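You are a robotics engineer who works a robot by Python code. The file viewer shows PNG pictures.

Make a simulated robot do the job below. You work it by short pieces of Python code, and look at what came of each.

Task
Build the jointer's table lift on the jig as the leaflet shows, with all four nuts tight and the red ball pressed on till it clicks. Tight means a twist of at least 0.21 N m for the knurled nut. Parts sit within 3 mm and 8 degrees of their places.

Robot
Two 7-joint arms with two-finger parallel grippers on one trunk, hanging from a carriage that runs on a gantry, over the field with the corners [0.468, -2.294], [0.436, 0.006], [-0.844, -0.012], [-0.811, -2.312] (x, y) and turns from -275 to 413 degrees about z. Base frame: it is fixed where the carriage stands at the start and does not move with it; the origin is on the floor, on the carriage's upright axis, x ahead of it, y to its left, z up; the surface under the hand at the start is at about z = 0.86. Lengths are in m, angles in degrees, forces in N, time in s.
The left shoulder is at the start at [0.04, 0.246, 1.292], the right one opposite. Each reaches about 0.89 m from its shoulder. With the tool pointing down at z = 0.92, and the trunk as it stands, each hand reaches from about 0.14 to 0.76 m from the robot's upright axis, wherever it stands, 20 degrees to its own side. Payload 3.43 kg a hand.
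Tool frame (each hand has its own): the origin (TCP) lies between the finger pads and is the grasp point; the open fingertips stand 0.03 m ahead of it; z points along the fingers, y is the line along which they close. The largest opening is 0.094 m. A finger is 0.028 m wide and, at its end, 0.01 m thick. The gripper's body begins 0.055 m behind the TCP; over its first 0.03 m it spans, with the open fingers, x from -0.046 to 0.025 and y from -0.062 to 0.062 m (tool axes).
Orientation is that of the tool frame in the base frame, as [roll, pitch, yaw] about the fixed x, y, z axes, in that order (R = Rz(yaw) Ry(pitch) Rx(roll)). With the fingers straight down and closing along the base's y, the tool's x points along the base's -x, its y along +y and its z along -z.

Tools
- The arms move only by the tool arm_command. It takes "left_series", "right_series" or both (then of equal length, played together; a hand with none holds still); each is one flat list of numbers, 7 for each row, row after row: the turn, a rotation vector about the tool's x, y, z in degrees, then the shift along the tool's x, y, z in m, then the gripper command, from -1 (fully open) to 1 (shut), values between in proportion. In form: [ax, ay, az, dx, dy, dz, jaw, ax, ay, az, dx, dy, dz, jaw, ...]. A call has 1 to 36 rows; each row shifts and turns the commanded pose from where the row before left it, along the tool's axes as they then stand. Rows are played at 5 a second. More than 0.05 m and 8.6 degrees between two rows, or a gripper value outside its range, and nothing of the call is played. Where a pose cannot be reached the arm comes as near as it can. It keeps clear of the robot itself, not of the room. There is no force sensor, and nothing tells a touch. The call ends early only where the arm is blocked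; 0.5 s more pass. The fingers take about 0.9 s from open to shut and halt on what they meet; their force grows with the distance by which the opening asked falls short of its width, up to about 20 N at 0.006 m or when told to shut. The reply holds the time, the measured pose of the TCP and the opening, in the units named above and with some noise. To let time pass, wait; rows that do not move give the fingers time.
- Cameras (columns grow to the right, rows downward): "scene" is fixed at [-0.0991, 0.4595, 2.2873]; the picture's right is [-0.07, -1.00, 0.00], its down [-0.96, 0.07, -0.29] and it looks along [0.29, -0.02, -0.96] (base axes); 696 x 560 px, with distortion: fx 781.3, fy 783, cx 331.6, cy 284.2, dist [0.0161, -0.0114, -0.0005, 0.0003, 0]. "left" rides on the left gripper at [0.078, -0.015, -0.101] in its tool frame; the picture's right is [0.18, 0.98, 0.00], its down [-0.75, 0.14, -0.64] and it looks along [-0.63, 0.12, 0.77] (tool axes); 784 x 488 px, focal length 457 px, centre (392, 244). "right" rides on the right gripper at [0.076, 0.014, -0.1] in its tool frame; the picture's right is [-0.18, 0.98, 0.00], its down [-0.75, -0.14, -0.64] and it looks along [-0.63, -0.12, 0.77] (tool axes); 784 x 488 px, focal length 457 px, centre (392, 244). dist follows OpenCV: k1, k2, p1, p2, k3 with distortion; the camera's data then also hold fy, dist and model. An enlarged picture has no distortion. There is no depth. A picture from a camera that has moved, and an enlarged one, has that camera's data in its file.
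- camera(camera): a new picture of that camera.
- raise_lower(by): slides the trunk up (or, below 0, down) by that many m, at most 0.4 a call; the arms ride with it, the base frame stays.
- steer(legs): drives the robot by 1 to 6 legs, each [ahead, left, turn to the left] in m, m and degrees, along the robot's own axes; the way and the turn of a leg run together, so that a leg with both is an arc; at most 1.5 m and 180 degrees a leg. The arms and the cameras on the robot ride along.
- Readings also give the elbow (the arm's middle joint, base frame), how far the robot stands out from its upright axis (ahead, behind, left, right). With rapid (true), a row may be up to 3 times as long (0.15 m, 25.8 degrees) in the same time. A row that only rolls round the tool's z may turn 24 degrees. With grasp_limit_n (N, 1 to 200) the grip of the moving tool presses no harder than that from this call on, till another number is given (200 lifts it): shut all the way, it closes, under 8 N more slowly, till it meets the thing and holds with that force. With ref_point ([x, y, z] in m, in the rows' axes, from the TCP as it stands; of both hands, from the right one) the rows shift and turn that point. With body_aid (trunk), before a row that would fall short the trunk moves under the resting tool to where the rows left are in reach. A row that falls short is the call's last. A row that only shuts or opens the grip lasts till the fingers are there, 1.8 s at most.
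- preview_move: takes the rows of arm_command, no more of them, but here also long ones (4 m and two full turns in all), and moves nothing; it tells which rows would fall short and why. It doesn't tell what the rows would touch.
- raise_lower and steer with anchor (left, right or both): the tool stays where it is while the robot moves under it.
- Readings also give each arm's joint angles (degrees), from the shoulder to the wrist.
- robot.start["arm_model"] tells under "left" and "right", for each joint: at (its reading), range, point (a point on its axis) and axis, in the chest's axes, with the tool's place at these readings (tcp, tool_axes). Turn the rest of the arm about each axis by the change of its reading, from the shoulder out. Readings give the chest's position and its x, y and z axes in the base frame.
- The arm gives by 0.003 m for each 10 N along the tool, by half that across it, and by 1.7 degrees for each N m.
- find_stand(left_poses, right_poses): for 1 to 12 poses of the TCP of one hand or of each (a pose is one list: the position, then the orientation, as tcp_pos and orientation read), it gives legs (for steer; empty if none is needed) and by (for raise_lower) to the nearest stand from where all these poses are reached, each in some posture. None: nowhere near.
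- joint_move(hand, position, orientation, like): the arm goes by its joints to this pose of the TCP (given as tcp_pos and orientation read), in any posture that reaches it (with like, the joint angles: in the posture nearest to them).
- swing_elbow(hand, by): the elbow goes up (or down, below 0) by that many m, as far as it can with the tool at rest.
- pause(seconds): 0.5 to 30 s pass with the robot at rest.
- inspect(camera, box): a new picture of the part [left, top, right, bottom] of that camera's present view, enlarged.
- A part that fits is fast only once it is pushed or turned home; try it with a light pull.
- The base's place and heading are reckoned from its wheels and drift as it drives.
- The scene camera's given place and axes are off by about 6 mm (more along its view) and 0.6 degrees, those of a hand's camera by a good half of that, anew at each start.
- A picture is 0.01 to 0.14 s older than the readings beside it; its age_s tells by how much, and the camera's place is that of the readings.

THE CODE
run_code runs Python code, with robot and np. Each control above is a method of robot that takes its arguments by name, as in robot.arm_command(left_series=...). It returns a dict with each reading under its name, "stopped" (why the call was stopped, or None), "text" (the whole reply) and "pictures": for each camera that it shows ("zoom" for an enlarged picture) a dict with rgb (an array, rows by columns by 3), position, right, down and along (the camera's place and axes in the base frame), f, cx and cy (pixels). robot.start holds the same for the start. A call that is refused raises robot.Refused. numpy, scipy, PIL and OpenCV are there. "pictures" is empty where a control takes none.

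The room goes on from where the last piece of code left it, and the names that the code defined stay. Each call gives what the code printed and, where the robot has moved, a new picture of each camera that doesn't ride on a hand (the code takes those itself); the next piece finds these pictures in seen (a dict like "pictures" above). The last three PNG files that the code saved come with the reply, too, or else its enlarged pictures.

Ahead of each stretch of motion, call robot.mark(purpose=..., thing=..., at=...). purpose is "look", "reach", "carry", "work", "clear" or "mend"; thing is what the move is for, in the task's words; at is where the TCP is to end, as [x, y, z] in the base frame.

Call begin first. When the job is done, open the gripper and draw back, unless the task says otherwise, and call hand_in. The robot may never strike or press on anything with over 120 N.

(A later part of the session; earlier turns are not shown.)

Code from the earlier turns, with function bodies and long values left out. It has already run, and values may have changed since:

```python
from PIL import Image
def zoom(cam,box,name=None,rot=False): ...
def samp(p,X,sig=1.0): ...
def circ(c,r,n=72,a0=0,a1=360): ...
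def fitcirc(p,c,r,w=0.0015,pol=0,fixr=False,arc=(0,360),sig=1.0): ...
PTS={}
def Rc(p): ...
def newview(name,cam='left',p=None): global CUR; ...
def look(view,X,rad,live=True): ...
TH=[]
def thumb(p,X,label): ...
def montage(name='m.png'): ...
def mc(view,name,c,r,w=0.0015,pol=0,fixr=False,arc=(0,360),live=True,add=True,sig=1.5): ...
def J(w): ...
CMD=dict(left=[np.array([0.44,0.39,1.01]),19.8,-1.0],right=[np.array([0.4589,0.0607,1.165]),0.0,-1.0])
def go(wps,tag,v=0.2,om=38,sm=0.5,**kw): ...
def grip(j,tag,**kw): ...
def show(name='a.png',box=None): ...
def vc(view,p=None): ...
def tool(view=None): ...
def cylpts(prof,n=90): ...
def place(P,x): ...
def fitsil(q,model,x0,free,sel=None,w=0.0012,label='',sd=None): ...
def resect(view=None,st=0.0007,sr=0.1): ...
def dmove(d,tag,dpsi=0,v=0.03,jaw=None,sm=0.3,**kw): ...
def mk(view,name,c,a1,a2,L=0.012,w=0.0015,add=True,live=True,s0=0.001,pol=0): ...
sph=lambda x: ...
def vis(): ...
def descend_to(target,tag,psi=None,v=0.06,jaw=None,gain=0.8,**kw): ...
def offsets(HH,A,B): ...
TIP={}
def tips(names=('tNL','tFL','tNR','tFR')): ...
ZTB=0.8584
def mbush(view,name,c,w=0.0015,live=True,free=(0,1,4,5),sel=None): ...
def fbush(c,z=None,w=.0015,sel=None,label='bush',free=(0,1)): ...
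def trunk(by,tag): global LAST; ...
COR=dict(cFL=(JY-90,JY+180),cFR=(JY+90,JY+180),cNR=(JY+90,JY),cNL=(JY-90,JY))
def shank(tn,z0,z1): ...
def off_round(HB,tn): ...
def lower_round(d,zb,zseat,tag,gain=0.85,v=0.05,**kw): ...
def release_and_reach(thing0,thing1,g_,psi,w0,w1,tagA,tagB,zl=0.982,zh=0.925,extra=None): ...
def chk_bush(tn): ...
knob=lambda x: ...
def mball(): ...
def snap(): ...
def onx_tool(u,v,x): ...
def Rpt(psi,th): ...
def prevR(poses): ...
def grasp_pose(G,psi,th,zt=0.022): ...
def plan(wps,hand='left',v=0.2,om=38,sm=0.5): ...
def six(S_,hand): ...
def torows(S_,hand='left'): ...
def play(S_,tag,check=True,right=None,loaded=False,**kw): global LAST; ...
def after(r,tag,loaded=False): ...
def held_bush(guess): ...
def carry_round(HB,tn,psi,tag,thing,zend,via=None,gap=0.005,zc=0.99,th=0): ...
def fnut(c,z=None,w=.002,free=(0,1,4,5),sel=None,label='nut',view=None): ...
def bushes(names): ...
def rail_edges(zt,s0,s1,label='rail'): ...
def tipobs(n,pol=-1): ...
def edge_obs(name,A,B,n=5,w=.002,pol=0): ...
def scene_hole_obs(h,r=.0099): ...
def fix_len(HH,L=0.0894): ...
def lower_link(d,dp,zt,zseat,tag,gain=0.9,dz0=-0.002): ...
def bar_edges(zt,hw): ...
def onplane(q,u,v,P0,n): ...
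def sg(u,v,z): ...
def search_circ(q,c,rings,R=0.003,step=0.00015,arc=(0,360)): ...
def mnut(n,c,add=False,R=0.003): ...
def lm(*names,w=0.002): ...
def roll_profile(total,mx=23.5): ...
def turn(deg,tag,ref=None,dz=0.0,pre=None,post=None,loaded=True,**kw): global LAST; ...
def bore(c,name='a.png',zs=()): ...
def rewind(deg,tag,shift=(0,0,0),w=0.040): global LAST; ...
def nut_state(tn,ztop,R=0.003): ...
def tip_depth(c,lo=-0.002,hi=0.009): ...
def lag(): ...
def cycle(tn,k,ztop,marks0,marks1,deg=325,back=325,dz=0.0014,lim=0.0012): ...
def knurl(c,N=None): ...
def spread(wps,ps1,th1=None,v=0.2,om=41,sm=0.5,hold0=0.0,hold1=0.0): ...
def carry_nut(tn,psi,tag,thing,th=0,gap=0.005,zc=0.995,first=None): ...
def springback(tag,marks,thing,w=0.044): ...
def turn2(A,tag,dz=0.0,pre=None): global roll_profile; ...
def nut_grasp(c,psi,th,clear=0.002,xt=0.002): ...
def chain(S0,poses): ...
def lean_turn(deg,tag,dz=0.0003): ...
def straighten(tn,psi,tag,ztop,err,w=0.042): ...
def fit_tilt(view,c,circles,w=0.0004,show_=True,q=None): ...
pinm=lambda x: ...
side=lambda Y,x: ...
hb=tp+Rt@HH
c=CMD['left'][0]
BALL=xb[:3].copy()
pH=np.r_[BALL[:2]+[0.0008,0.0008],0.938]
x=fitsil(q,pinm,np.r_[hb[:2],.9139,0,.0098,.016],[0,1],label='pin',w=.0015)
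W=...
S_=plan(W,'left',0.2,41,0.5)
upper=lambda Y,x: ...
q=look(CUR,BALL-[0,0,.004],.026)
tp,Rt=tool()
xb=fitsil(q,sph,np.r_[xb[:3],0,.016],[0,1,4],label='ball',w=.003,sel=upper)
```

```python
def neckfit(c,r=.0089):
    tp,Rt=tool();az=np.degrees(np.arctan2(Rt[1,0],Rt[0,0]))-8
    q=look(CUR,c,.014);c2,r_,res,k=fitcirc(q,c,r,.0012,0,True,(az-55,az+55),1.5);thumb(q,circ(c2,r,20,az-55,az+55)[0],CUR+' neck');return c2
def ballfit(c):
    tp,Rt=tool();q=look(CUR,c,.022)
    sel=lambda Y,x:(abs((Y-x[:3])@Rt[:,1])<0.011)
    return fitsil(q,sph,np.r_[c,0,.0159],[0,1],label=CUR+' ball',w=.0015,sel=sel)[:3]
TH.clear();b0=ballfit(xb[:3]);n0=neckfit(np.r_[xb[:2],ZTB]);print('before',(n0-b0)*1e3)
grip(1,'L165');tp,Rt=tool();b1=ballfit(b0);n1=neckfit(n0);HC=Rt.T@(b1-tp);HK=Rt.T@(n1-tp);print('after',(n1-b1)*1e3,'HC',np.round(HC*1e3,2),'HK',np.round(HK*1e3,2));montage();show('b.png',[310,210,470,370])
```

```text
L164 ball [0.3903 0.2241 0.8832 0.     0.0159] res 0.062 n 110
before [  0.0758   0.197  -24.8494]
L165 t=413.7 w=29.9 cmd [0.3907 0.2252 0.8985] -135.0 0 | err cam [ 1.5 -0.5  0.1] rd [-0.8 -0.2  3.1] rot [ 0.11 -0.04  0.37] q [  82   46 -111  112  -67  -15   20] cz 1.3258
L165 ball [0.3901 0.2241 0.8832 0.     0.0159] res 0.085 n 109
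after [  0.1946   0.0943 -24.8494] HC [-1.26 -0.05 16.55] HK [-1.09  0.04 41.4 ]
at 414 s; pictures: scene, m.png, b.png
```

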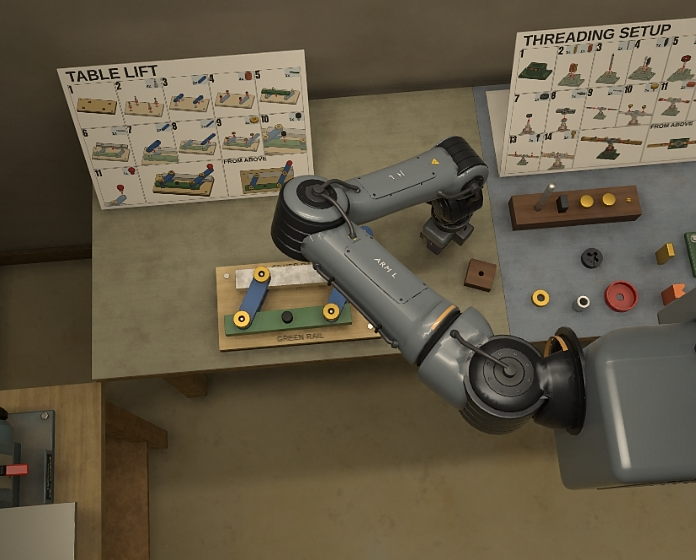

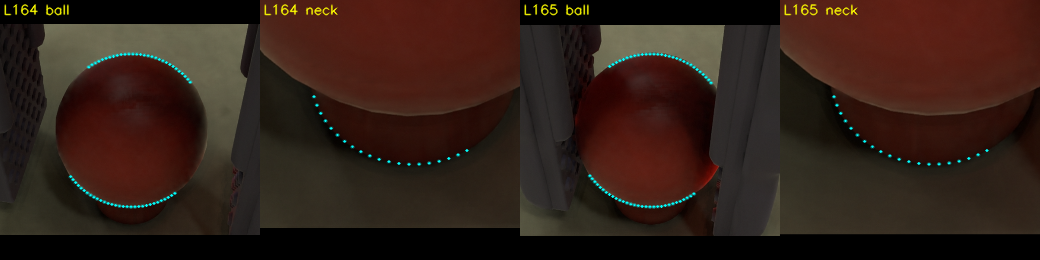

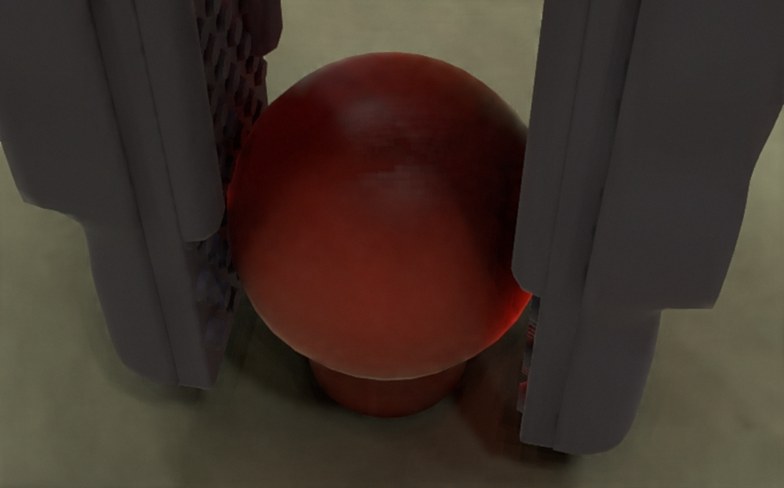

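```python
R=Rpt(-135,0);c=CMD['left'][0];PEG=PTS['peg'].copy();ZL=0.9244
pH=PEG+[0,0,0.010]-R@HK+[0.0005,0.001,-0.0008]
robot.mark(purpose='carry',thing='red ball',at=[float(v) for v in np.r_[PEG[:2],ZL]-R@HK])
W=[(c+[0,0,0.03],None,None,0.09),(np.r_[c[:2]+(pH-c)[:2]*0.45,0.996],None,None,0.16),(np.r_[c[:2]+(pH-c)[:2]*0.97,1.0],None,None,0.15),(pH,None,None,0.05)]
S_=plan(W);print(np.round(S_[:,:3],3))
go(W,'L166');show('a.png');vis()
```

```text
[[0.391 0.225 0.9  ]
 [0.391 0.225 0.912]
 [0.391 0.231 0.931]
 [0.392 0.25  0.953]
 [0.393 0.272 0.976]
 [0.395 0.297 0.993]
 [0.397 0.326 0.998]
 [0.398 0.355 0.999]
 [0.399 0.37  0.994]
 [0.399 0.373 0.988]
 [0.399 0.373 0.987]]
L166 t=416.1 w=29.9 cmd [0.3994 0.3729 0.9874] -135.0 0 | err cam [ 0.9 -0.5  0.8] rd [-1.7 -0.3 -0.5] rot [ 0.13 -0.02  0.29] q [  99   68 -114  115  -75   -4    1] cz 1.3217
{'gC': [97, 398], 'gR': [61, 281], 'pFR': [545, 374], 'pNR': [720, 349], 'cFR': [414, 340], 'cNR': [618, 207], 'tFR': [586, 309], 'uA': [328, 277], 'uB': [341, 179], 'rNR': [512, 245], 'rFR': [455, 280], 'qNR': [707, 243], 'qFR': [662, 276], 'peg': [388, 335]}
at 416 s; pictures: scene, a.png
```

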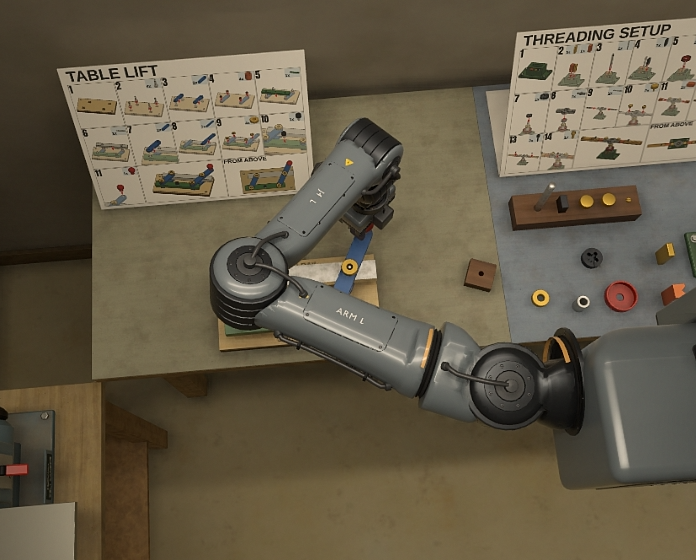

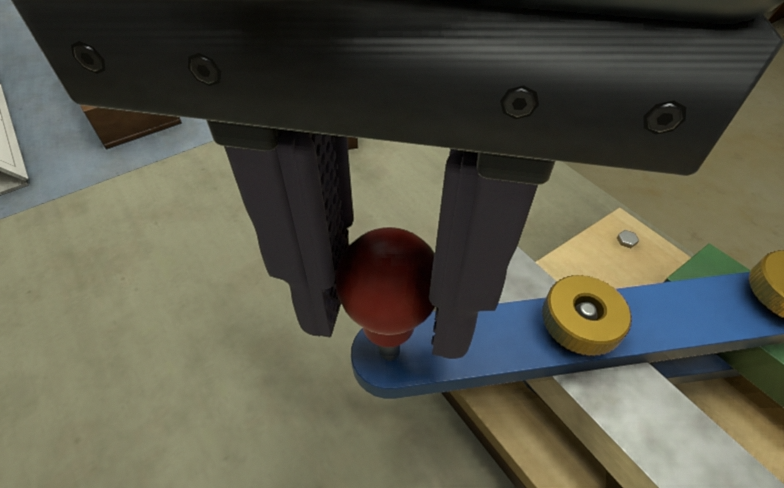

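```python
TH.clear();print(mc('S','tFR',TIP['tFR'].copy(),.0022,.0012,-1,add=False),TIP['tFR'])
lm('tFR','cNR','qNR');tp,Rt=tool()
b1=ballfit(tp+Rt@HC);n1=neckfit(tp+Rt@HK);print('HC',np.round(Rt.T@(b1-tp)*1e3,2),'HK',np.round(Rt.T@(n1-tp)*1e3,2))
pf=mc(CUR,'pegfoot',np.r_[PEG[:2],ZL],.004,.0012,0,False,(-25,110),add=False)
le=mc(CUR,'leverend',np.r_[PEG[:2],ZL],.015,.0012,0,False,(-100,60),add=False)
print('marks',np.round((PEG-n1)*1e3,2),'foot',np.round((pf-n1)*1e3,2),'end',np.round((le-n1)*1e3,2));montage();show('b.png',[330,290,450,410])
REF={n:mk(CUR,n,PTS[n],*COR[n],w=.002,L=.008,add=False) for n in('qNR',)}
```

```text
S tFR [0.3311 0.4042 0.9376] d 4.65 res 0.070 n 90
[0.3311 0.4042 0.9376] [0.3311 0.4042 0.9376]
L166 tFR [-0.84  0.37  0.  ] 52
L166 cNR [0.2114 0.3533 0.88  ] res [0.012 0.012]
L166 qNR [0.2336 0.4074 0.9139] res [0.034 0.025]
resect L166 {'tFR': 0.4, 'cNR': 1.0, 'qNR': 1.9} shift [ 0.64 -0.11 -0.59] rot [-0.09  0.05 -0.1 ] | tool-cmd [ 0.33 -0.59 -0.33] dpsi 0.34 tilt [-0.06  0.05]
L166 ball [0.3986 0.3713 0.9705 0.     0.0159] res 0.050 n 105
HC [-1.47 -0.06 16.55] HK [-1.07  0.05 41.4 ]
L166 pegfoot [0.3988 0.3714 0.9244] d 7.20 res 0.062 n 90
L166 leverend [0.3989 0.3713 0.9244] d 28.65 res 0.059 n 78
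marks [-0.82 -0.45 -8.87] foot [ -0.2   -0.17 -21.27] end [ -0.08  -0.2  -21.27]
L166 qNR [0.2345 0.4068 0.9139] res [0.026 0.023]
at 416 s; pictures: m.png, b.png
```

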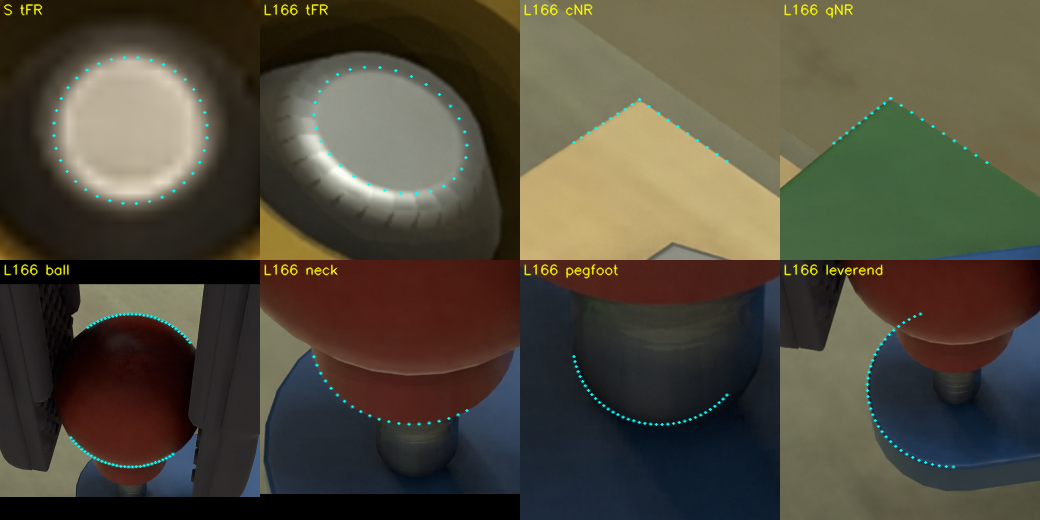

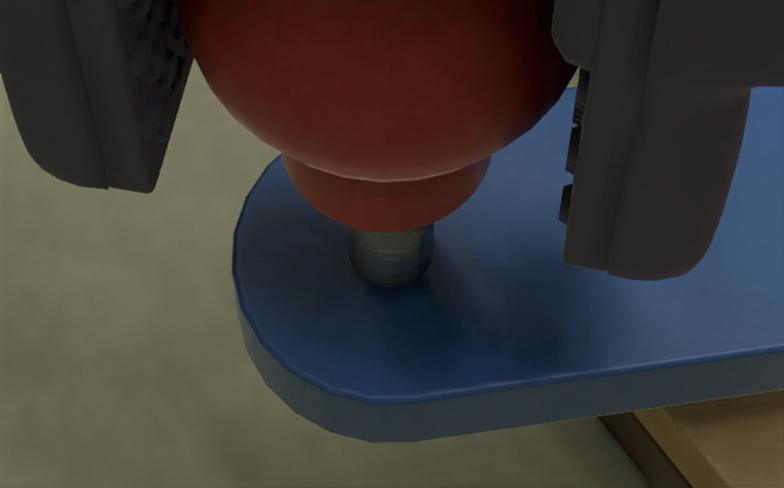

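```python
LE0=le.copy();PF0=pf.copy();Z0=CMD['left'][0][2]-0.0213
def ball_state(marks=('tFR','cNR')):
    TH.clear()
    try: mk(CUR,'cNR',PTS['cNR'],*COR['cNR'],w=.002,L=.008);resect()
    except Exception as e_:print('cNR',e_)
    tp,Rt=tool();q=vc(CUR);out={}
    def hz(name,c,ref):
        "height at which the ray through c meets the upright through ref"
        d=c-q['position'];s=((ref-q['position'])[:2]@d[:2])/(d[:2]@d[:2]);X=q['position']+s*d;print('   %s: height %+.2f mm, aside %.2f'%(name,1e3*(X[2]-ref[2]),1e3*np.linalg.norm((X-ref)[:2])));return X[2]-ref[2]
    b1=ballfit(tp+Rt@HC);n1=neckfit(tp+Rt@HK)
    print('HC',np.round(Rt.T@(b1-tp)*1e3,2),'HK',np.round(Rt.T@(n1-tp)*1e3,2),'neck z over lever by tool %.2f'%((n1[2]-ZL)*1e3),'tool-cmd',np.round((tp-CMD['left'][0])*1e3,2))
    out['neck']=hz('neck',n1,PF0);out['ball']=hz('ball',b1,PF0+[0,0,.02485])
    le=mc(CUR,'leverend',LE0.copy(),.014325,.0015,0,True,(-100,60),add=False);out['lever']=hz('lever end',le,LE0)
    try: out['q']=hz('green corner',mk(CUR,'qNR',REF['qNR'],*COR['qNR'],w=.002,L=.008,add=False),REF['qNR'])
    except Exception as e_:print('qNR',e_)
    t=mc('S','tFR',TIP['tFR'].copy(),.0022,.0012,-1,add=False);print('scene tFR shift',np.round((t-TIP['tFR'])*1e3,2))
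    montage();show('a.png');show('b.png',[330,260,450,380]);return out
robot.mark(purpose='work',thing='red ball',at=[float(v) for v in np.r_[PEG[:2],ZL]-R@HK])
c=CMD['left'][0];d=np.array([-.0004,-.0002,0])
go([(c+d+[0,0,-0.006],None,None,0.03),(np.r_[(c+d)[:2],Z0+0.002],None,None,0.025)],'L167',sm=0.4,loaded=True);ball_state()
```

```text
L167 t=417.6 w=29.9 cmd [0.399  0.3727 0.9681] -135.0 0 | err cam [ 2.5 -0.8  0.6] rd [-0.2 -0.2  2.3] rot [ 0.18 -0.01  0.34] q [  97   68 -116  114  -71   -5    0] cz 1.324
L167 cNR [0.2115 0.3523 0.88  ] res [0.014 0.009]
resect L167 {'cNR': 0.1} shift [ 0.11  0.14 -0.2 ] rot [0.03 0.   0.01] | tool-cmd [ 1.31 -0.31  1.23] dpsi 0.33 tilt [0.04 0.19]
L167 ball [0.3992 0.3716 0.9528 0.     0.0159] res 0.102 n 107
HC [-1.31 -0.19 16.55] HK [-1.21  0.05 41.4 ] neck z over lever by tool 3.53 tool-cmd [ 1.31 -0.31  1.23]
   neck: height +2.43 mm, aside 0.47
   ball: height +2.83 mm, aside 0.25
L167 leverend [0.3994 0.3708 0.9244] d 28.65 res 0.138 n 59
   lever end: height +0.26 mm, aside 0.77
L167 qNR [0.234  0.407  0.9139] res [0.037 0.022]
   green corner: height +0.37 mm, aside 0.23
S tFR [0.3311 0.4042 0.9376] d 4.61 res 0.070 n 90
scene tFR shift [-0.   -0.01  0.  ]
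at 418 s; pictures: scene, m.png, a.png, b.png
```

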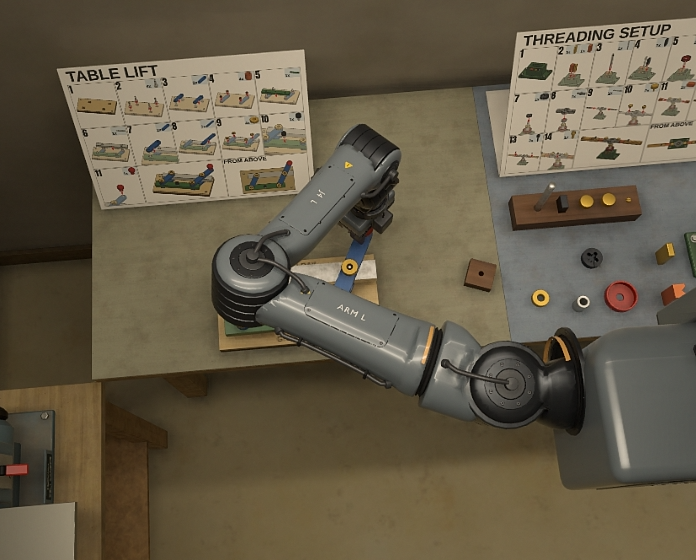

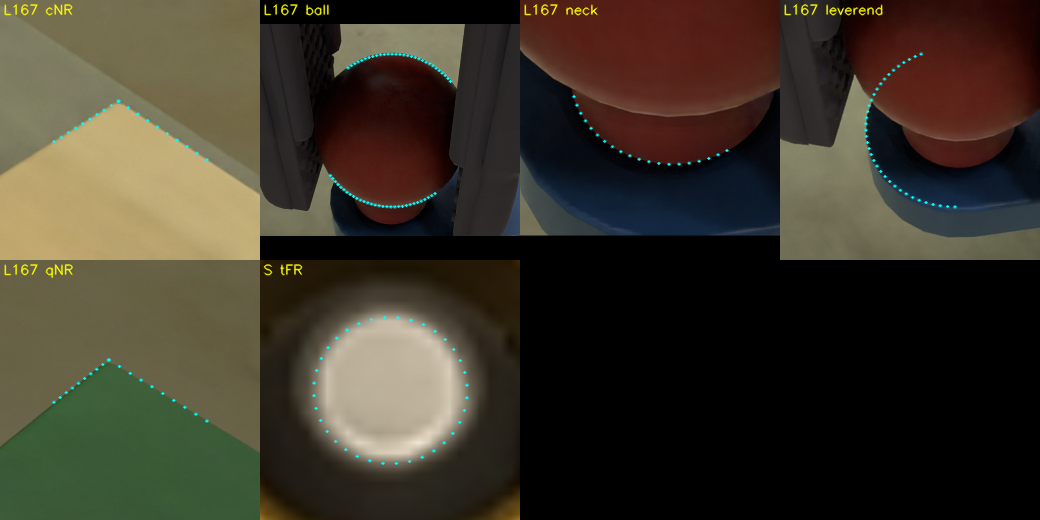

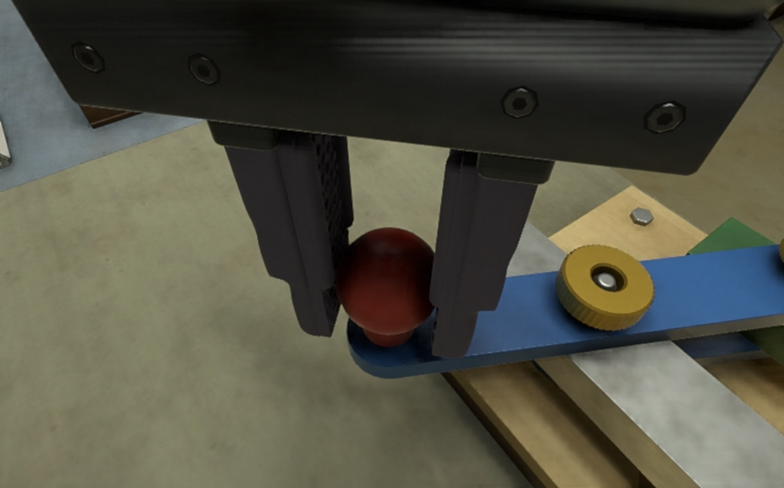

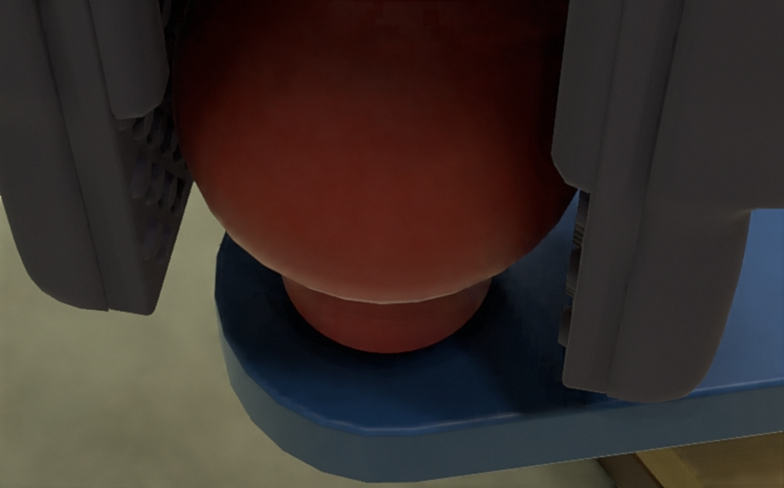

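```python
dmove([-0.0003,0,-0.004],'L168',v=0.015,loaded=True);ball_state()
```

```text
L168 t=418.6 w=29.9 cmd [0.3987 0.3727 0.9641] -135.0 0 | err cam [ 1.2 -1.7  2.2] rd [-1.3 -1.7  2.3] rot [0.17 0.07 0.24] q [  97   67 -116  113  -71   -5    0] cz 1.324
L168 cNR [0.2109 0.3519 0.88  ] res [0.014 0.008]
resect L168 {'cNR': 0.1} shift [ 0.21  0.27 -0.39] rot [0.05 0.01 0.03] | tool-cmd [ 0.25 -1.34  1.81] dpsi 0.22 tilt [-0.03  0.19]
L168 ball [0.3979 0.3706 0.9494 0.     0.0159] res 0.113 n 108
HC [-1.29 -0.13 16.55] HK [-1.12 -0.   41.4 ] neck z over lever by tool 0.11 tool-cmd [ 0.25 -1.34  1.81]
   neck: height +1.70 mm, aside 0.15
   ball: height +1.71 mm, aside 0.25
L168 leverend [0.3986 0.3705 0.9244] d 28.65 res 0.164 n 59
   lever end: height +1.46 mm, aside 0.27
L168 qNR [0.2342 0.4068 0.9139] res [0.031 0.021]
   green corner: height +0.19 mm, aside 0.02
S tFR [0.3312 0.4043 0.9376] d 4.51 res 0.071 n 90
scene tFR shift [0.09 0.03 0.  ]
at 419 s; pictures: scene, m.png, a.png, b.png
```

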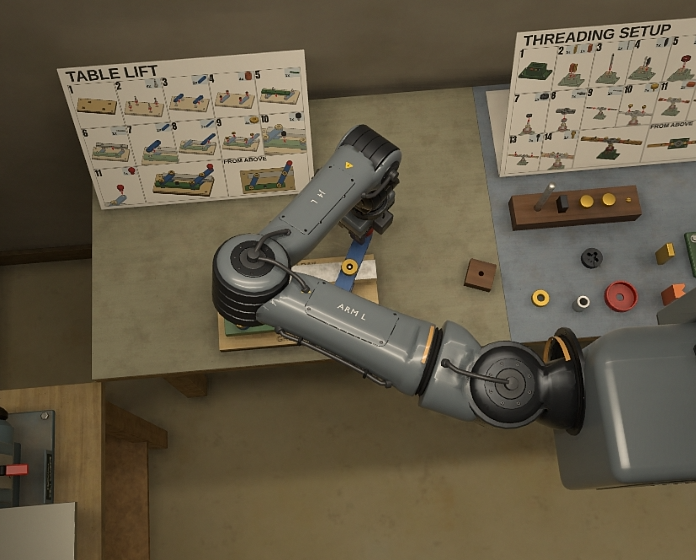

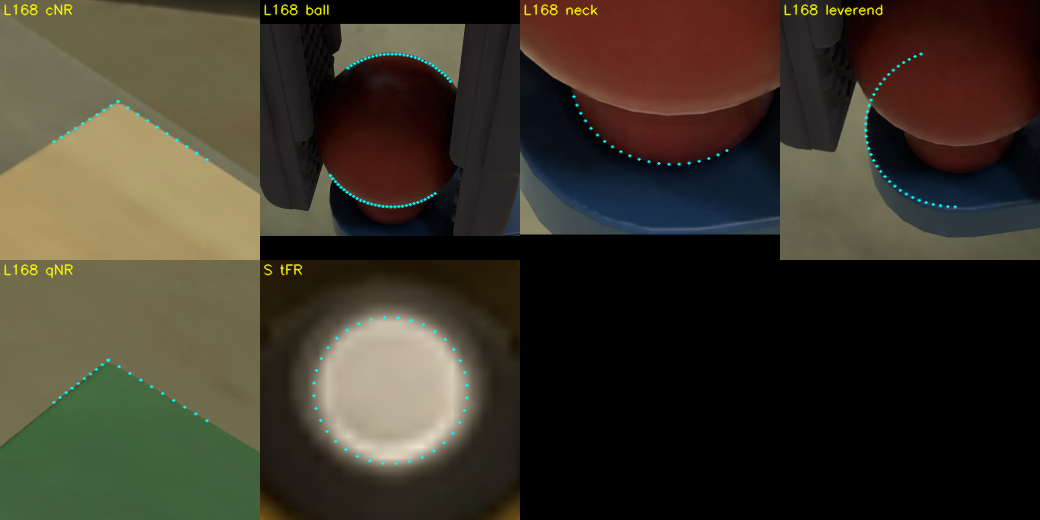

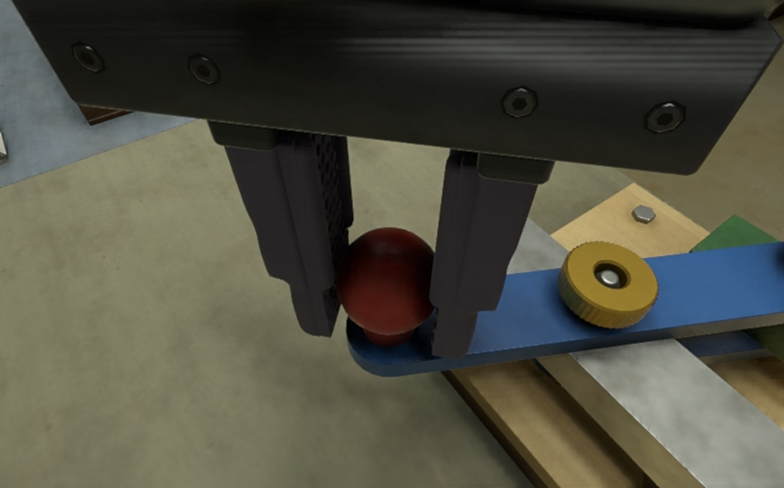

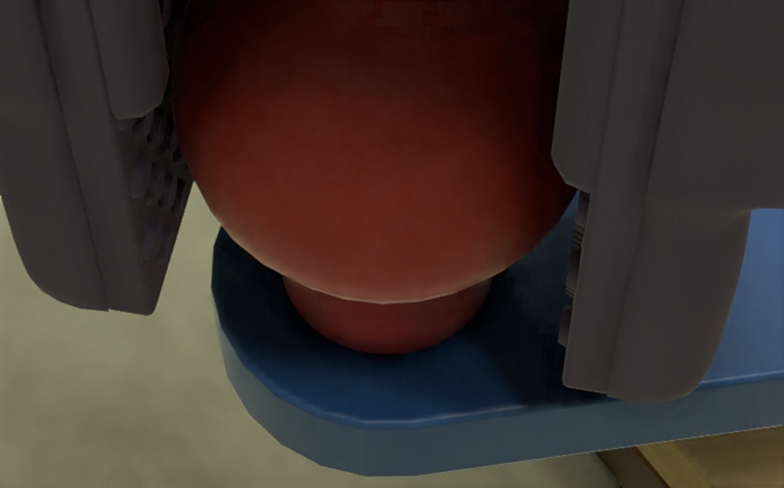

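```python
dmove([0.0002,0.0003,-0.004],'L169',v=0.015,loaded=True);ball_state()
```

```text
L169 t=419.4 w=29.9 cmd [0.3989 0.373  0.9601] -135.0 0 | err cam [ 1.3 -1.8  6.1] rd [-1.3 -1.9  6.1] rot [0.12 0.14 0.3 ] q [  96   67 -116  113  -71   -5    0] cz 1.3242
L169 cNR [0.2109 0.3518 0.88  ] res [0.012 0.009]
resect L169 {'cNR': 0.1} shift [ 0.2   0.31 -0.4 ] rot [0.05 0.   0.03] | tool-cmd [ 0.28 -1.47  5.63] dpsi 0.28 tilt [-0.1   0.15]
L169 ball [0.3981 0.3708 0.9492 0.     0.0159] res 0.108 n 109
HC [-1.31 -0.2  16.55] HK [-1.11 -0.02 41.4 ] neck z over lever by tool -0.07 tool-cmd [ 0.28 -1.47  5.63]
   neck: height +1.11 mm, aside 0.09
   ball: height +1.18 mm, aside 0.23
L169 leverend [0.3991 0.3714 0.9244] d 28.65 res 0.041 n 52
   lever end: height -0.39 mm, aside 0.14
L169 qNR [0.2343 0.4068 0.9139] res [0.022 0.021]
   green corner: height +0.14 mm, aside 0.03
S tFR [0.3313 0.4043 0.9376] d 4.61 res 0.078 n 90
scene tFR shift [0.24 0.07 0.  ]
at 419 s; pictures: scene, m.png, a.png, b.png
```

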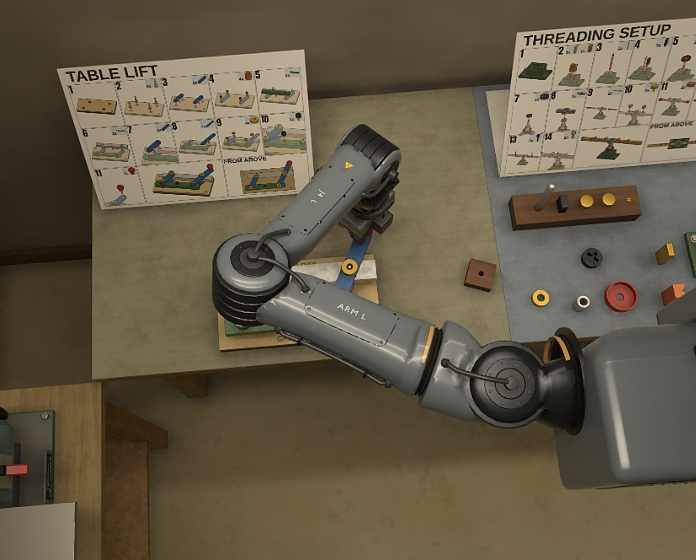

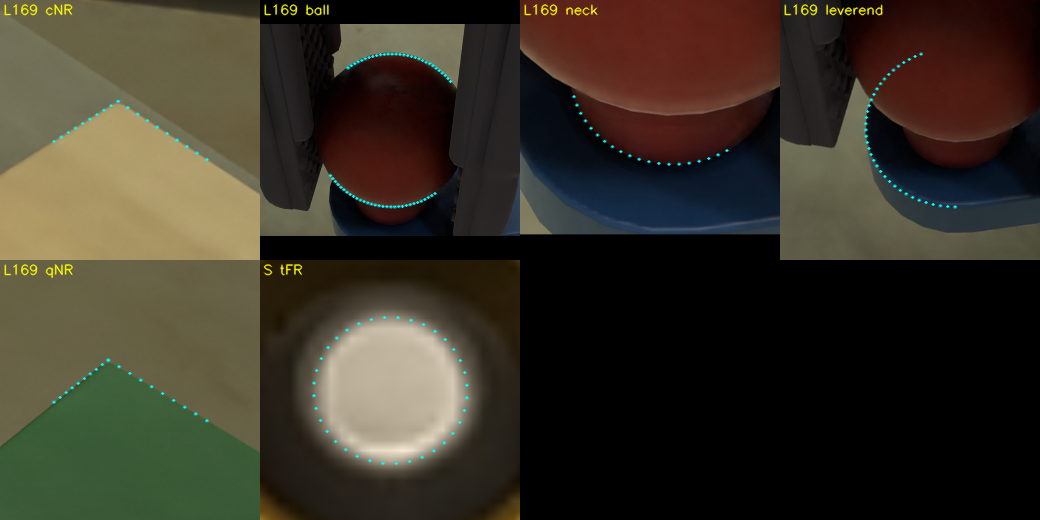

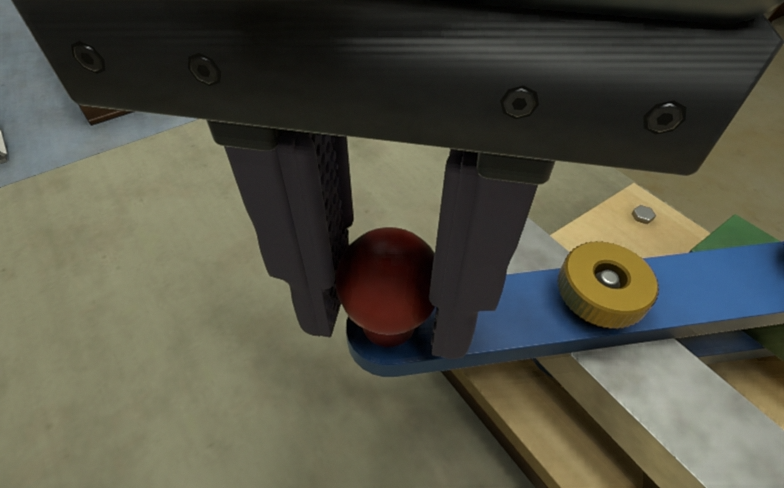

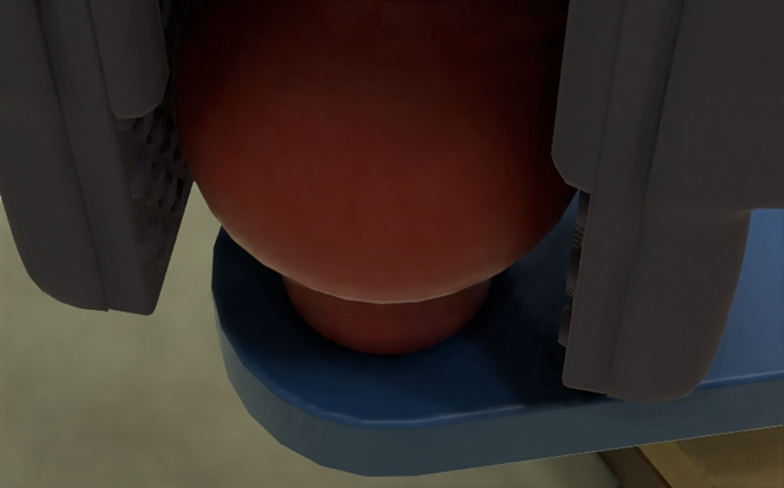

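```python
dmove([0.0,0.0002,-0.004],'L170',v=0.015,loaded=True);ball_state()
```

```text
L170 t=420.3 w=29.9 cmd [0.3989 0.3732 0.9561] -135.0 0 | err cam [ 3.  -1.5  8.6] rd [ 0.3 -0.7  9. ] rot [-0.08 -0.03  0.15] q [  96   67 -116  113  -71   -5    0] cz 1.3249
L170 cNR [0.2128 0.353  0.88  ] res [0.017 0.013]
resect L170 {'cNR': 0.1} shift [-0.14 -0.13  0.24] rot [-0.03 -0.01 -0.01] | tool-cmd [ 1.45 -1.23  9.08] dpsi 0.15 tilt [-0.  -0.1]
L170 ball [0.3992 0.371  0.9486 0.     0.0159] res 0.169 n 109
HC [-1.44 -0.14 16.55] HK [-1.33 -0.24 41.4 ] neck z over lever by tool -0.62 tool-cmd [ 1.45 -1.23  9.08]
   neck: height -0.70 mm, aside 0.52
   ball: height -0.56 mm, aside 0.58
L170 leverend [0.3998 0.3712 0.9244] d 28.65 res 0.146 n 55
   lever end: height -0.72 mm, aside 0.85
L170 qNR [0.2338 0.4067 0.9139] res [0.03  0.033]
   green corner: height +0.47 mm, aside 0.05
S tFR [0.3317 0.4044 0.9376] d 4.60 res 0.067 n 90
scene tFR shift [0.62 0.11 0.  ]
at 420 s; pictures: scene, m.png, a.png, b.png
```

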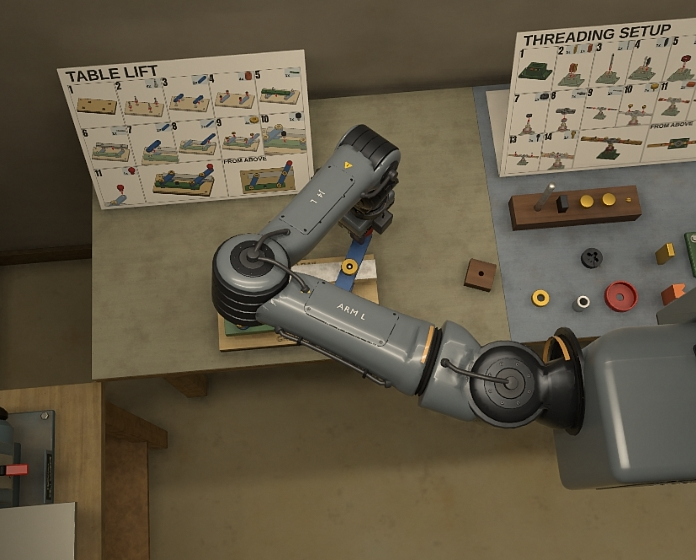

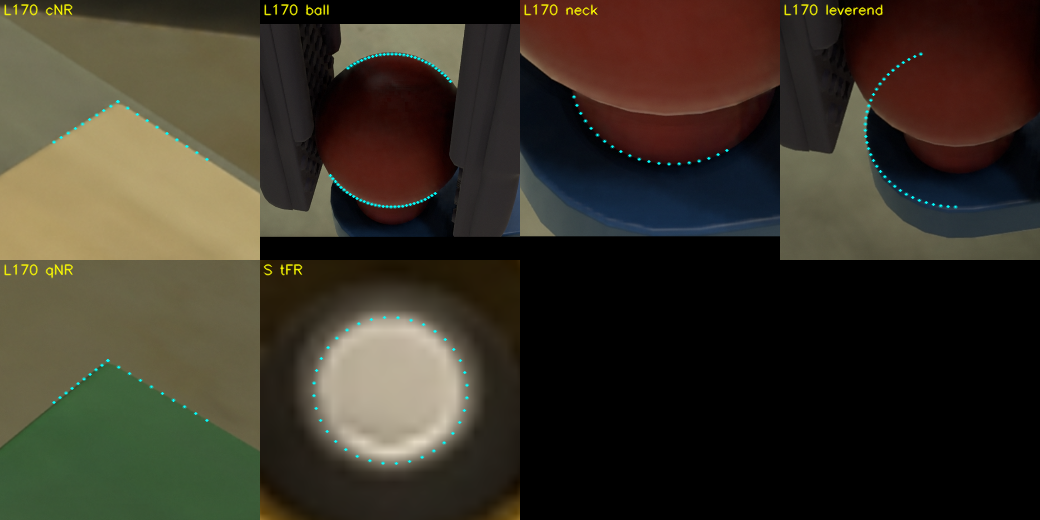

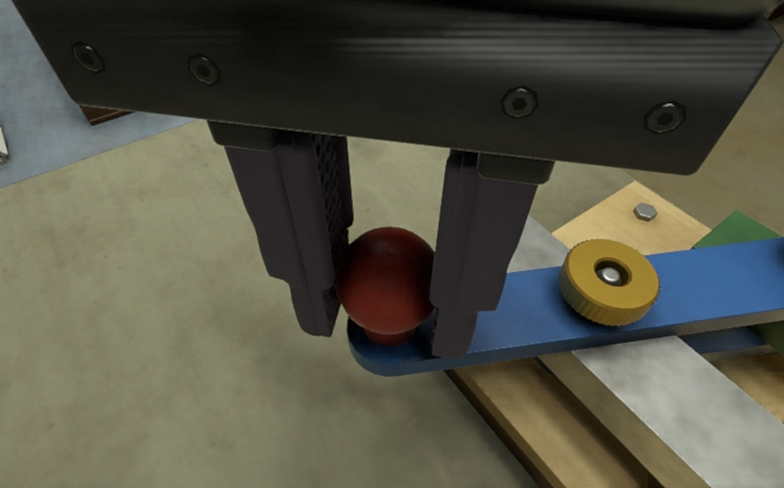

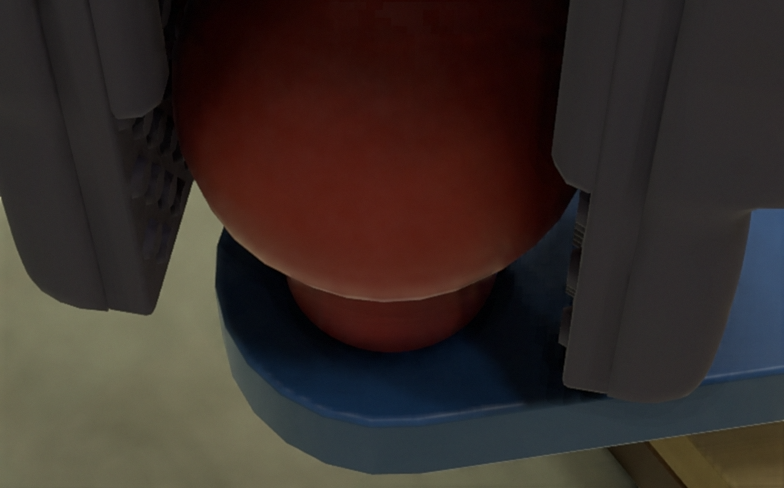

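```python
TH.clear()
lev=lambda x:place(cylpts([(x[4]-.0004,0),(x[4],.0004),(x[4],x[5]-.0004),(x[4]-.0004,x[5])],180),x)
ax=np.r_[(PEG-TIP['tFR'])[:2],0];ax/=np.linalg.norm(ax)
def levfit(view,x0,free,live):
    q=look(view,np.r_[x0[:2],.92],.022,live);tp,Rt=tool(view)
    sel=lambda Y,x:((Y-x[:3])@ax>0.001)&((Y-x[:3])@Rt[:,0]>-0.002)
    return fitsil(q,lev,x0,free,sel=sel,w=.001,label=view+' lever')
xl=levfit('L166',np.r_[LE0[:2],.9144,0,.0143,.010],[0,1,4],False);print('lever centre - peg foot',np.round((xl[:2]-PF0[:2])*1e3,2))
xl2=levfit('L166',np.r_[PF0[:2],.9144,0,.0143,.010],[2,4],False)
for v in('L167','L168','L169','L170'):
    for x0 in(xl,xl2):
        x=levfit(v,x0.copy(),[0,1],False);tp,Rt=tool(v);q=look(v,tp+Rt@HK,.014,False);az=np.degrees(np.arctan2(Rt[1,0],Rt[0,0]))-8
        n1,r_,res,k=fitcirc(q,np.r_[(tp+Rt@HK)[:2],ZL],.009,.001,0,True,(az-55,az+55),1.0)
        d=n1-q['position'];ref=np.r_[x[:2]-x0[:2]+PF0[:2],ZL];s=((ref-q['position'])[:2]@d[:2])/(d[:2]@d[:2]);X=q['position']+s*d
        print('==',v,'gap %.2f mm, aside %.2f'%(1e3*(X[2]-ZL),1e3*np.linalg.norm((X-ref)[:2])))
montage()
z=show(None,[350,310,430,370]) if False else zoom('left',[784-430,488-372,784-350,488-312]);Image.fromarray((np.clip((z['rgb']/255.)**0.55*1.5,0,1)*255).astype(np.uint8)).rotate(180).save('b.png')
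zoom('scene',[335,205,405,265],'z.png')
```

```text
L166 lever [0.3989 0.3714 0.9144 0.     0.0139 0.01  ] res 0.083 n 15
lever centre - peg foot [0.1  0.06]
L166 lever [0.3988 0.3714 0.9143 0.     0.0139 0.01  ] res 0.056 n 14
L167 lever [0.3996 0.3714 0.9144 0.     0.0139 0.01  ] res 0.049 n 16
== L167 gap -2.01 mm, aside 1.54
L167 lever [0.3996 0.3714 0.9143 0.     0.0139 0.01  ] res 0.056 n 17
== L167 gap -1.97 mm, aside 1.56
L168 lever [0.3988 0.3713 0.9144 0.     0.0139 0.01  ] res 0.062 n 17
== L168 gap 1.63 mm, aside 0.19
L168 lever [0.3987 0.3713 0.9143 0.     0.0139 0.01  ] res 0.078 n 17
== L168 gap 1.68 mm, aside 0.12
L169 lever [0.399  0.3716 0.9144 0.     0.0139 0.01  ] res 0.060 n 17
== L169 gap 1.64 mm, aside 0.11
L169 lever [0.399  0.3715 0.9143 0.     0.0139 0.01  ] res 0.034 n 17
== L169 gap 1.67 mm, aside 0.21
L170 lever [0.3999 0.3719 0.9144 0.     0.0139 0.01  ] res 0.080 n 16
== L170 gap 1.21 mm, aside 0.11
L170 lever [0.3998 0.3718 0.9143 0.     0.0139 0.01  ] res 0.091 n 15
== L170 gap 1.23 mm, aside 0.15
at 420 s; pictures: m.png, b.png, z.png
```

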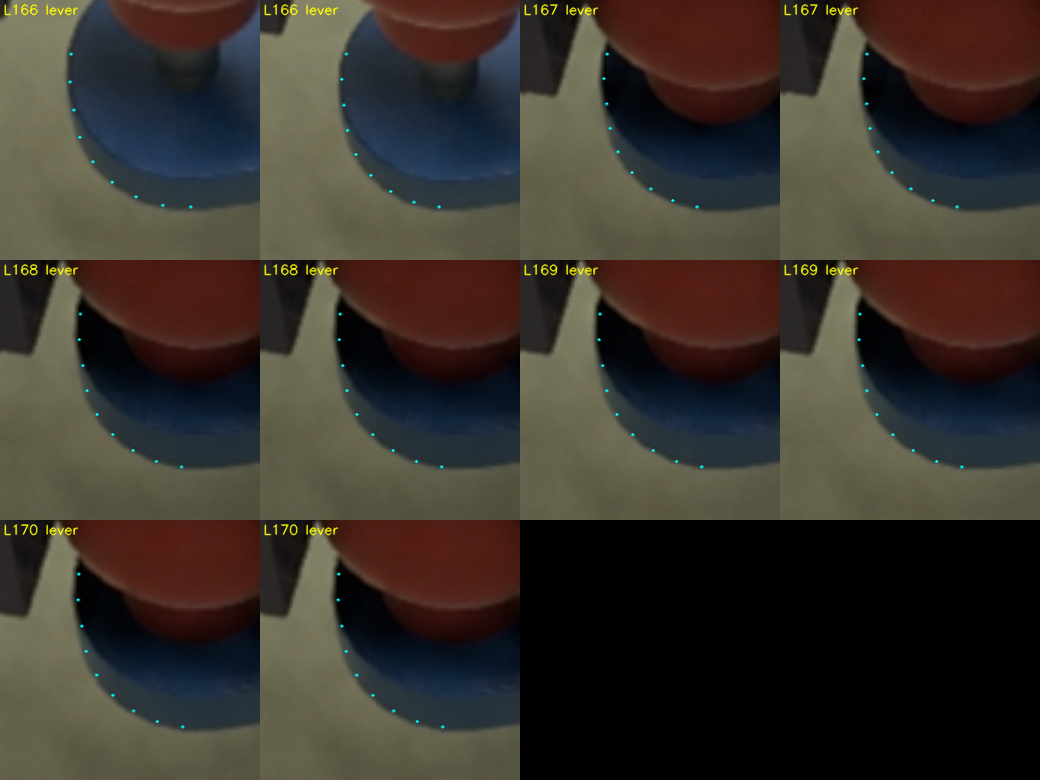

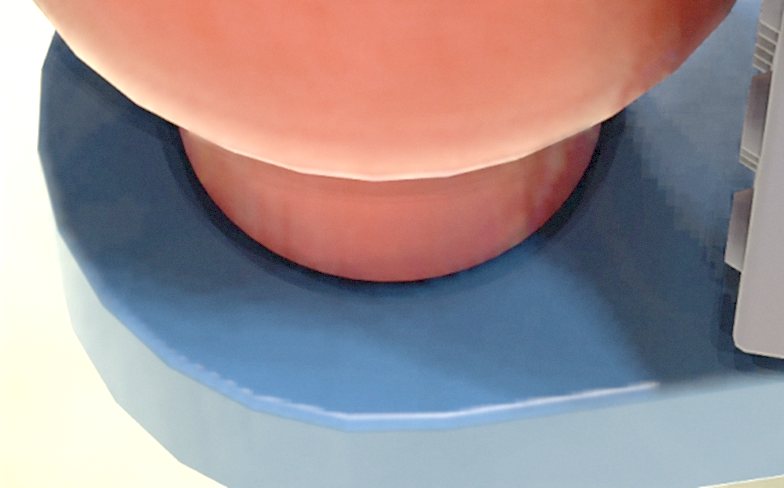

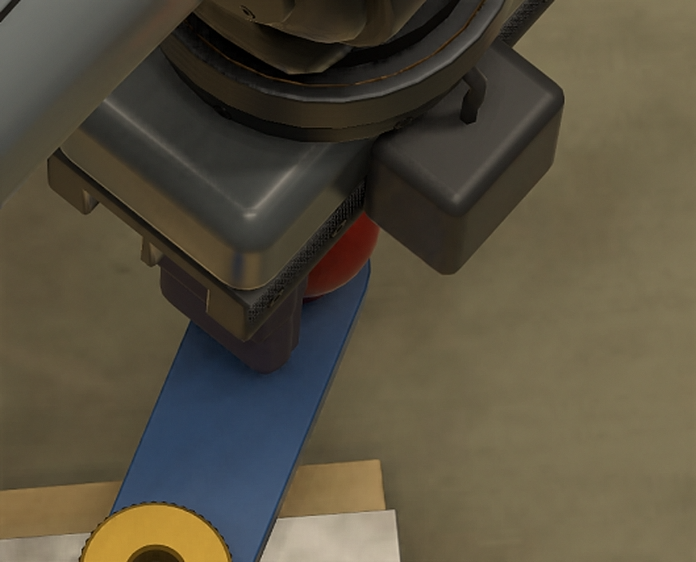

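```python
TH.clear();tp,Rt=tool();q0=vc(CUR);nrm=np.cross([0,0,1],ax);nrm*=np.sign(nrm@Rt[:,0]);P0=np.r_[PEG[:2],0]
def edge_off(s0,s1,off,z,w=0.0012):
    mid=P0-ax*(s0+s1)/2+nrm*off+[0,0,z];q=look(CUR,mid,(s1-s0)*.6);X=P0-ax*np.linspace(s0,s1,30)[:,None]+nrm*off+[0,0,z]
    ts=np.linspace(-w,w,121);prof=np.array([samp(q,X+nrm*t,0.8).mean(0) for t in ts]);g=np.linalg.norm(np.gradient(prof,axis=0),axis=1);t=ts[np.argmax(g)]
    thumb(q,X[::3]+nrm*t,'e');return off+t
far=edge_off(.046,.054,-.0140,ZL);nb=edge_off(.012,.022,.0150,ZL-.010);nb2=edge_off(.002,.010,.0150,ZL-.010)
far2=edge_off(.105,.125,-.0140,ZL)
print('far top',far*1e3,far2*1e3,'near bottom',nb*1e3,nb2*1e3)
q=look(CUR,P0+nrm*.014+[0,0,ZL-.004],.012);X=P0-ax*np.linspace(.002,.008,20)[:,None]+[0,0,ZL]
ts=np.arange(.011,.0215,.0001);prof=np.array([samp(q,X+nrm*t,0.8).mean(0) for t in ts]);print([(round(t*1e3,1),int(p_.sum())) for t,p_ in zip(ts[::2],prof[::2])])
# ball centre and neck rim, as offsets across the lever if they lay at the seated height
qb=look(CUR,np.r_[PEG[:2],ZL+.025],.022);b=fitsil(qb,sph,np.r_[(tp+Rt@HC)[:2],ZL+.02485,0,.0159],[0,1,4],label='ball',w=.001,sel=lambda Y,x:(abs((Y-x[:3])@Rt[:,1])<0.011))
qn=look(CUR,np.r_[PEG[:2],ZL],.012);az=np.degrees(np.arctan2(Rt[1,0],Rt[0,0]))-8
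n1,r_,res,k=fitcirc(qn,np.r_[(tp+Rt@HK)[:2],ZL],.009,.0008,0,False,(az-75,az+75),1.5);thumb(qn,circ(n1,r_,30,az-75,az+75)[0],'neck')
print('ball across',(b[:3]-P0)@nrm*1e3,'neck across',(n1-P0)@nrm*1e3,'neck r',r_*1e3,res*1e3)
d=n1-q0['position'];print('mm of height per mm across',d[2]/(d@nrm));montage()
```

```text
far top -14.120000000000001 -14.98 near bottom 15.7 15.719999999999997
[(np.float64(11.0), 46), (np.float64(11.2), 47), (np.float64(11.4), 48), (np.float64(11.6), 49), (np.float64(11.8), 50), (np.float64(12.0), 51), (np.float64(12.2), 52), (np.float64(12.4), 52), (np.float64(12.6), 53), (np.float64(12.8), 54), (np.float64(13.0), 55), (np.float64(13.2), 56), (np.float64(13.4), 57), (np.float64(13.6), 58), (np.float64(13.8), 59), (np.float64(14.0), 61), (np.float64(14.2), 63), (np.float64(14.4), 64), (np.float64(14.6), 65), (np.float64(14.8), 68), (np.float64(15.0), 70), (np.float64(15.2), 72), (np.float64(15.4), 96), (np.float64(15.6), 161), (np.float64(15.8), 137), (np.float64(16.0), 134), (np.float64(16.2), 140), (np.float64(16.4), 156), (np.float64(16.6), 159), (np.float64(16.8), 159), (np.float64(17.0), 160), (np.float64(17.2), 160), (np.float64(17.4), 161), (np.float64(17.6), 162), (np.float64(17.8), 162), (np.float64(18.0), 162), (np.float64(18.2), 162), (np.float64(18.4), 162), (np.float64(18.6), 162), (np.float64(18.8), 162), (np.float64(19.0), 162), (np.float64(19.2), 163), (np.float64(19.4), 163), (np.float64(19.6), 163), (np.float64(19.8), 163), (np.float64(20.0), 169), (np.float64(20.2), 254), (np.float64(20.4), 249), (np.float64(20.6), 249), (np.float64(20.8), 250), (np.float64(21.0), 251), (np.float64(21.2), 251), (np.float64(21.4), 251)]
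ball [0.3995 0.3712 0.9492 0.     0.016 ] res 0.030 n 107
ball across 0.6882472312217941 neck across 0.7756958893514161 neck r 8.942509214656388 0.007198931589702008
mm of height per mm across 1.7317659707324893
at 420 s; pictures: m.png
```

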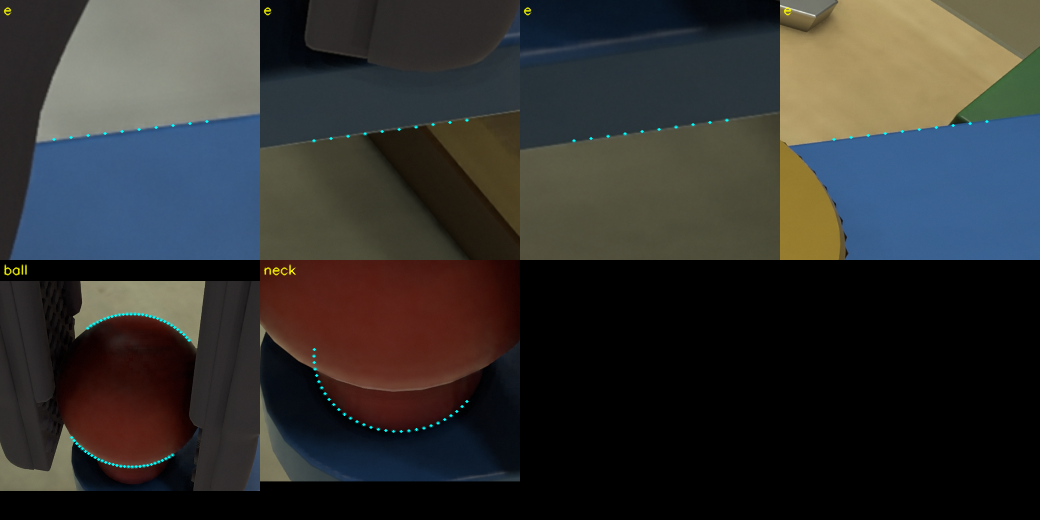

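```python
def gap_now():
    global tp,Rt
    tp,Rt=tool();q0=vc(CUR)
    far=edge_off(.046,.054,-.0145,ZL,.0018);far2=edge_off(.105,.125,-.0145,ZL,.0018);nb2=edge_off(.002,.010,.0152,ZL-.010,.002)
    f0=far-(far2-far)*.05/.065;cl=(f0+nb2)/2
    qn=look(CUR,np.r_[PEG[:2],ZL],.012);az=np.degrees(np.arctan2(Rt[1,0],Rt[0,0]))-8
    k_=tp+Rt@HK;d=k_-q0['position'];k_=q0['position']+d*(ZL-q0['position'][2])/d[2]
    n1,r_,res,k=fitcirc(qn,k_,.00894,.0008,0,True,(az-60,az+60),1.5);thumb(qn,circ(n1,r_,30,az-60,az+60)[0],'neck')
    print('edges',np.round(np.array([far,far2,nb2])*1e3,2),'centre line %.2f neck %.2f -> gap %.2f mm'%(cl*1e3,(n1-P0)@nrm*1e3,(cl-(n1-P0)@nrm)*1.73e3))
TH.clear();gap_now()
c=CMD['left'][0];go([(np.r_[c[0]-0.0002,c[1]-0.0002,0.9675],None,None,0.02)],'L171',sm=0.4,loaded=True);ball_state();TH.clear();gap_now()
```

```text
edges [-14.11 -14.98  15.7 ] centre line 1.13 neck 0.78 -> gap 0.60 mm
L171 t=421.5 w=29.9 cmd [0.3987 0.373  0.9675] -135.0 0 | err cam [ 1.7 -0.6 -2.3] rd [-1.2 -1.4 -2.5] rot [-0.13 -0.31  0.16] q [  96   68 -115  114  -71   -6   -1] cz 1.3242
L171 cNR [0.2127 0.3533 0.88  ] res [0.011 0.007]
resect L171 {'cNR': 0.1} shift [-0.1  -0.26  0.25] rot [-0.04  0.01 -0.02] | tool-cmd [ 0.11 -1.3  -2.09] dpsi 0.18 tilt [ 0.28 -0.15]
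L171 ball [0.3978 0.3707 0.9489 0.     0.0159] res 0.154 n 107
HC [-1.44 -0.11 16.55] HK [-1.26 -0.21 41.39] neck z over lever by tool -0.39 tool-cmd [ 0.11 -1.3  -2.09]
   neck: height +1.15 mm, aside 0.37
   ball: height +1.16 mm, aside 0.45
L171 leverend [0.3984 0.3709 0.9244] d 28.65 res 0.118 n 58
   lever end: height +1.04 mm, aside 0.12
L171 qNR [0.2346 0.4067 0.9139] res [0.028 0.026]
   green corner: height -0.03 mm, aside 0.13
S tFR [0.3314 0.4044 0.9376] d 4.62 res 0.052 n 90
scene tFR shift [0.3  0.18 0.  ]
edges [-14.71 -15.22  14.9 ] centre line 0.29 neck -0.15 -> gap 0.77 mm
at 422 s; pictures: scene, m.png, a.png, b.png
```

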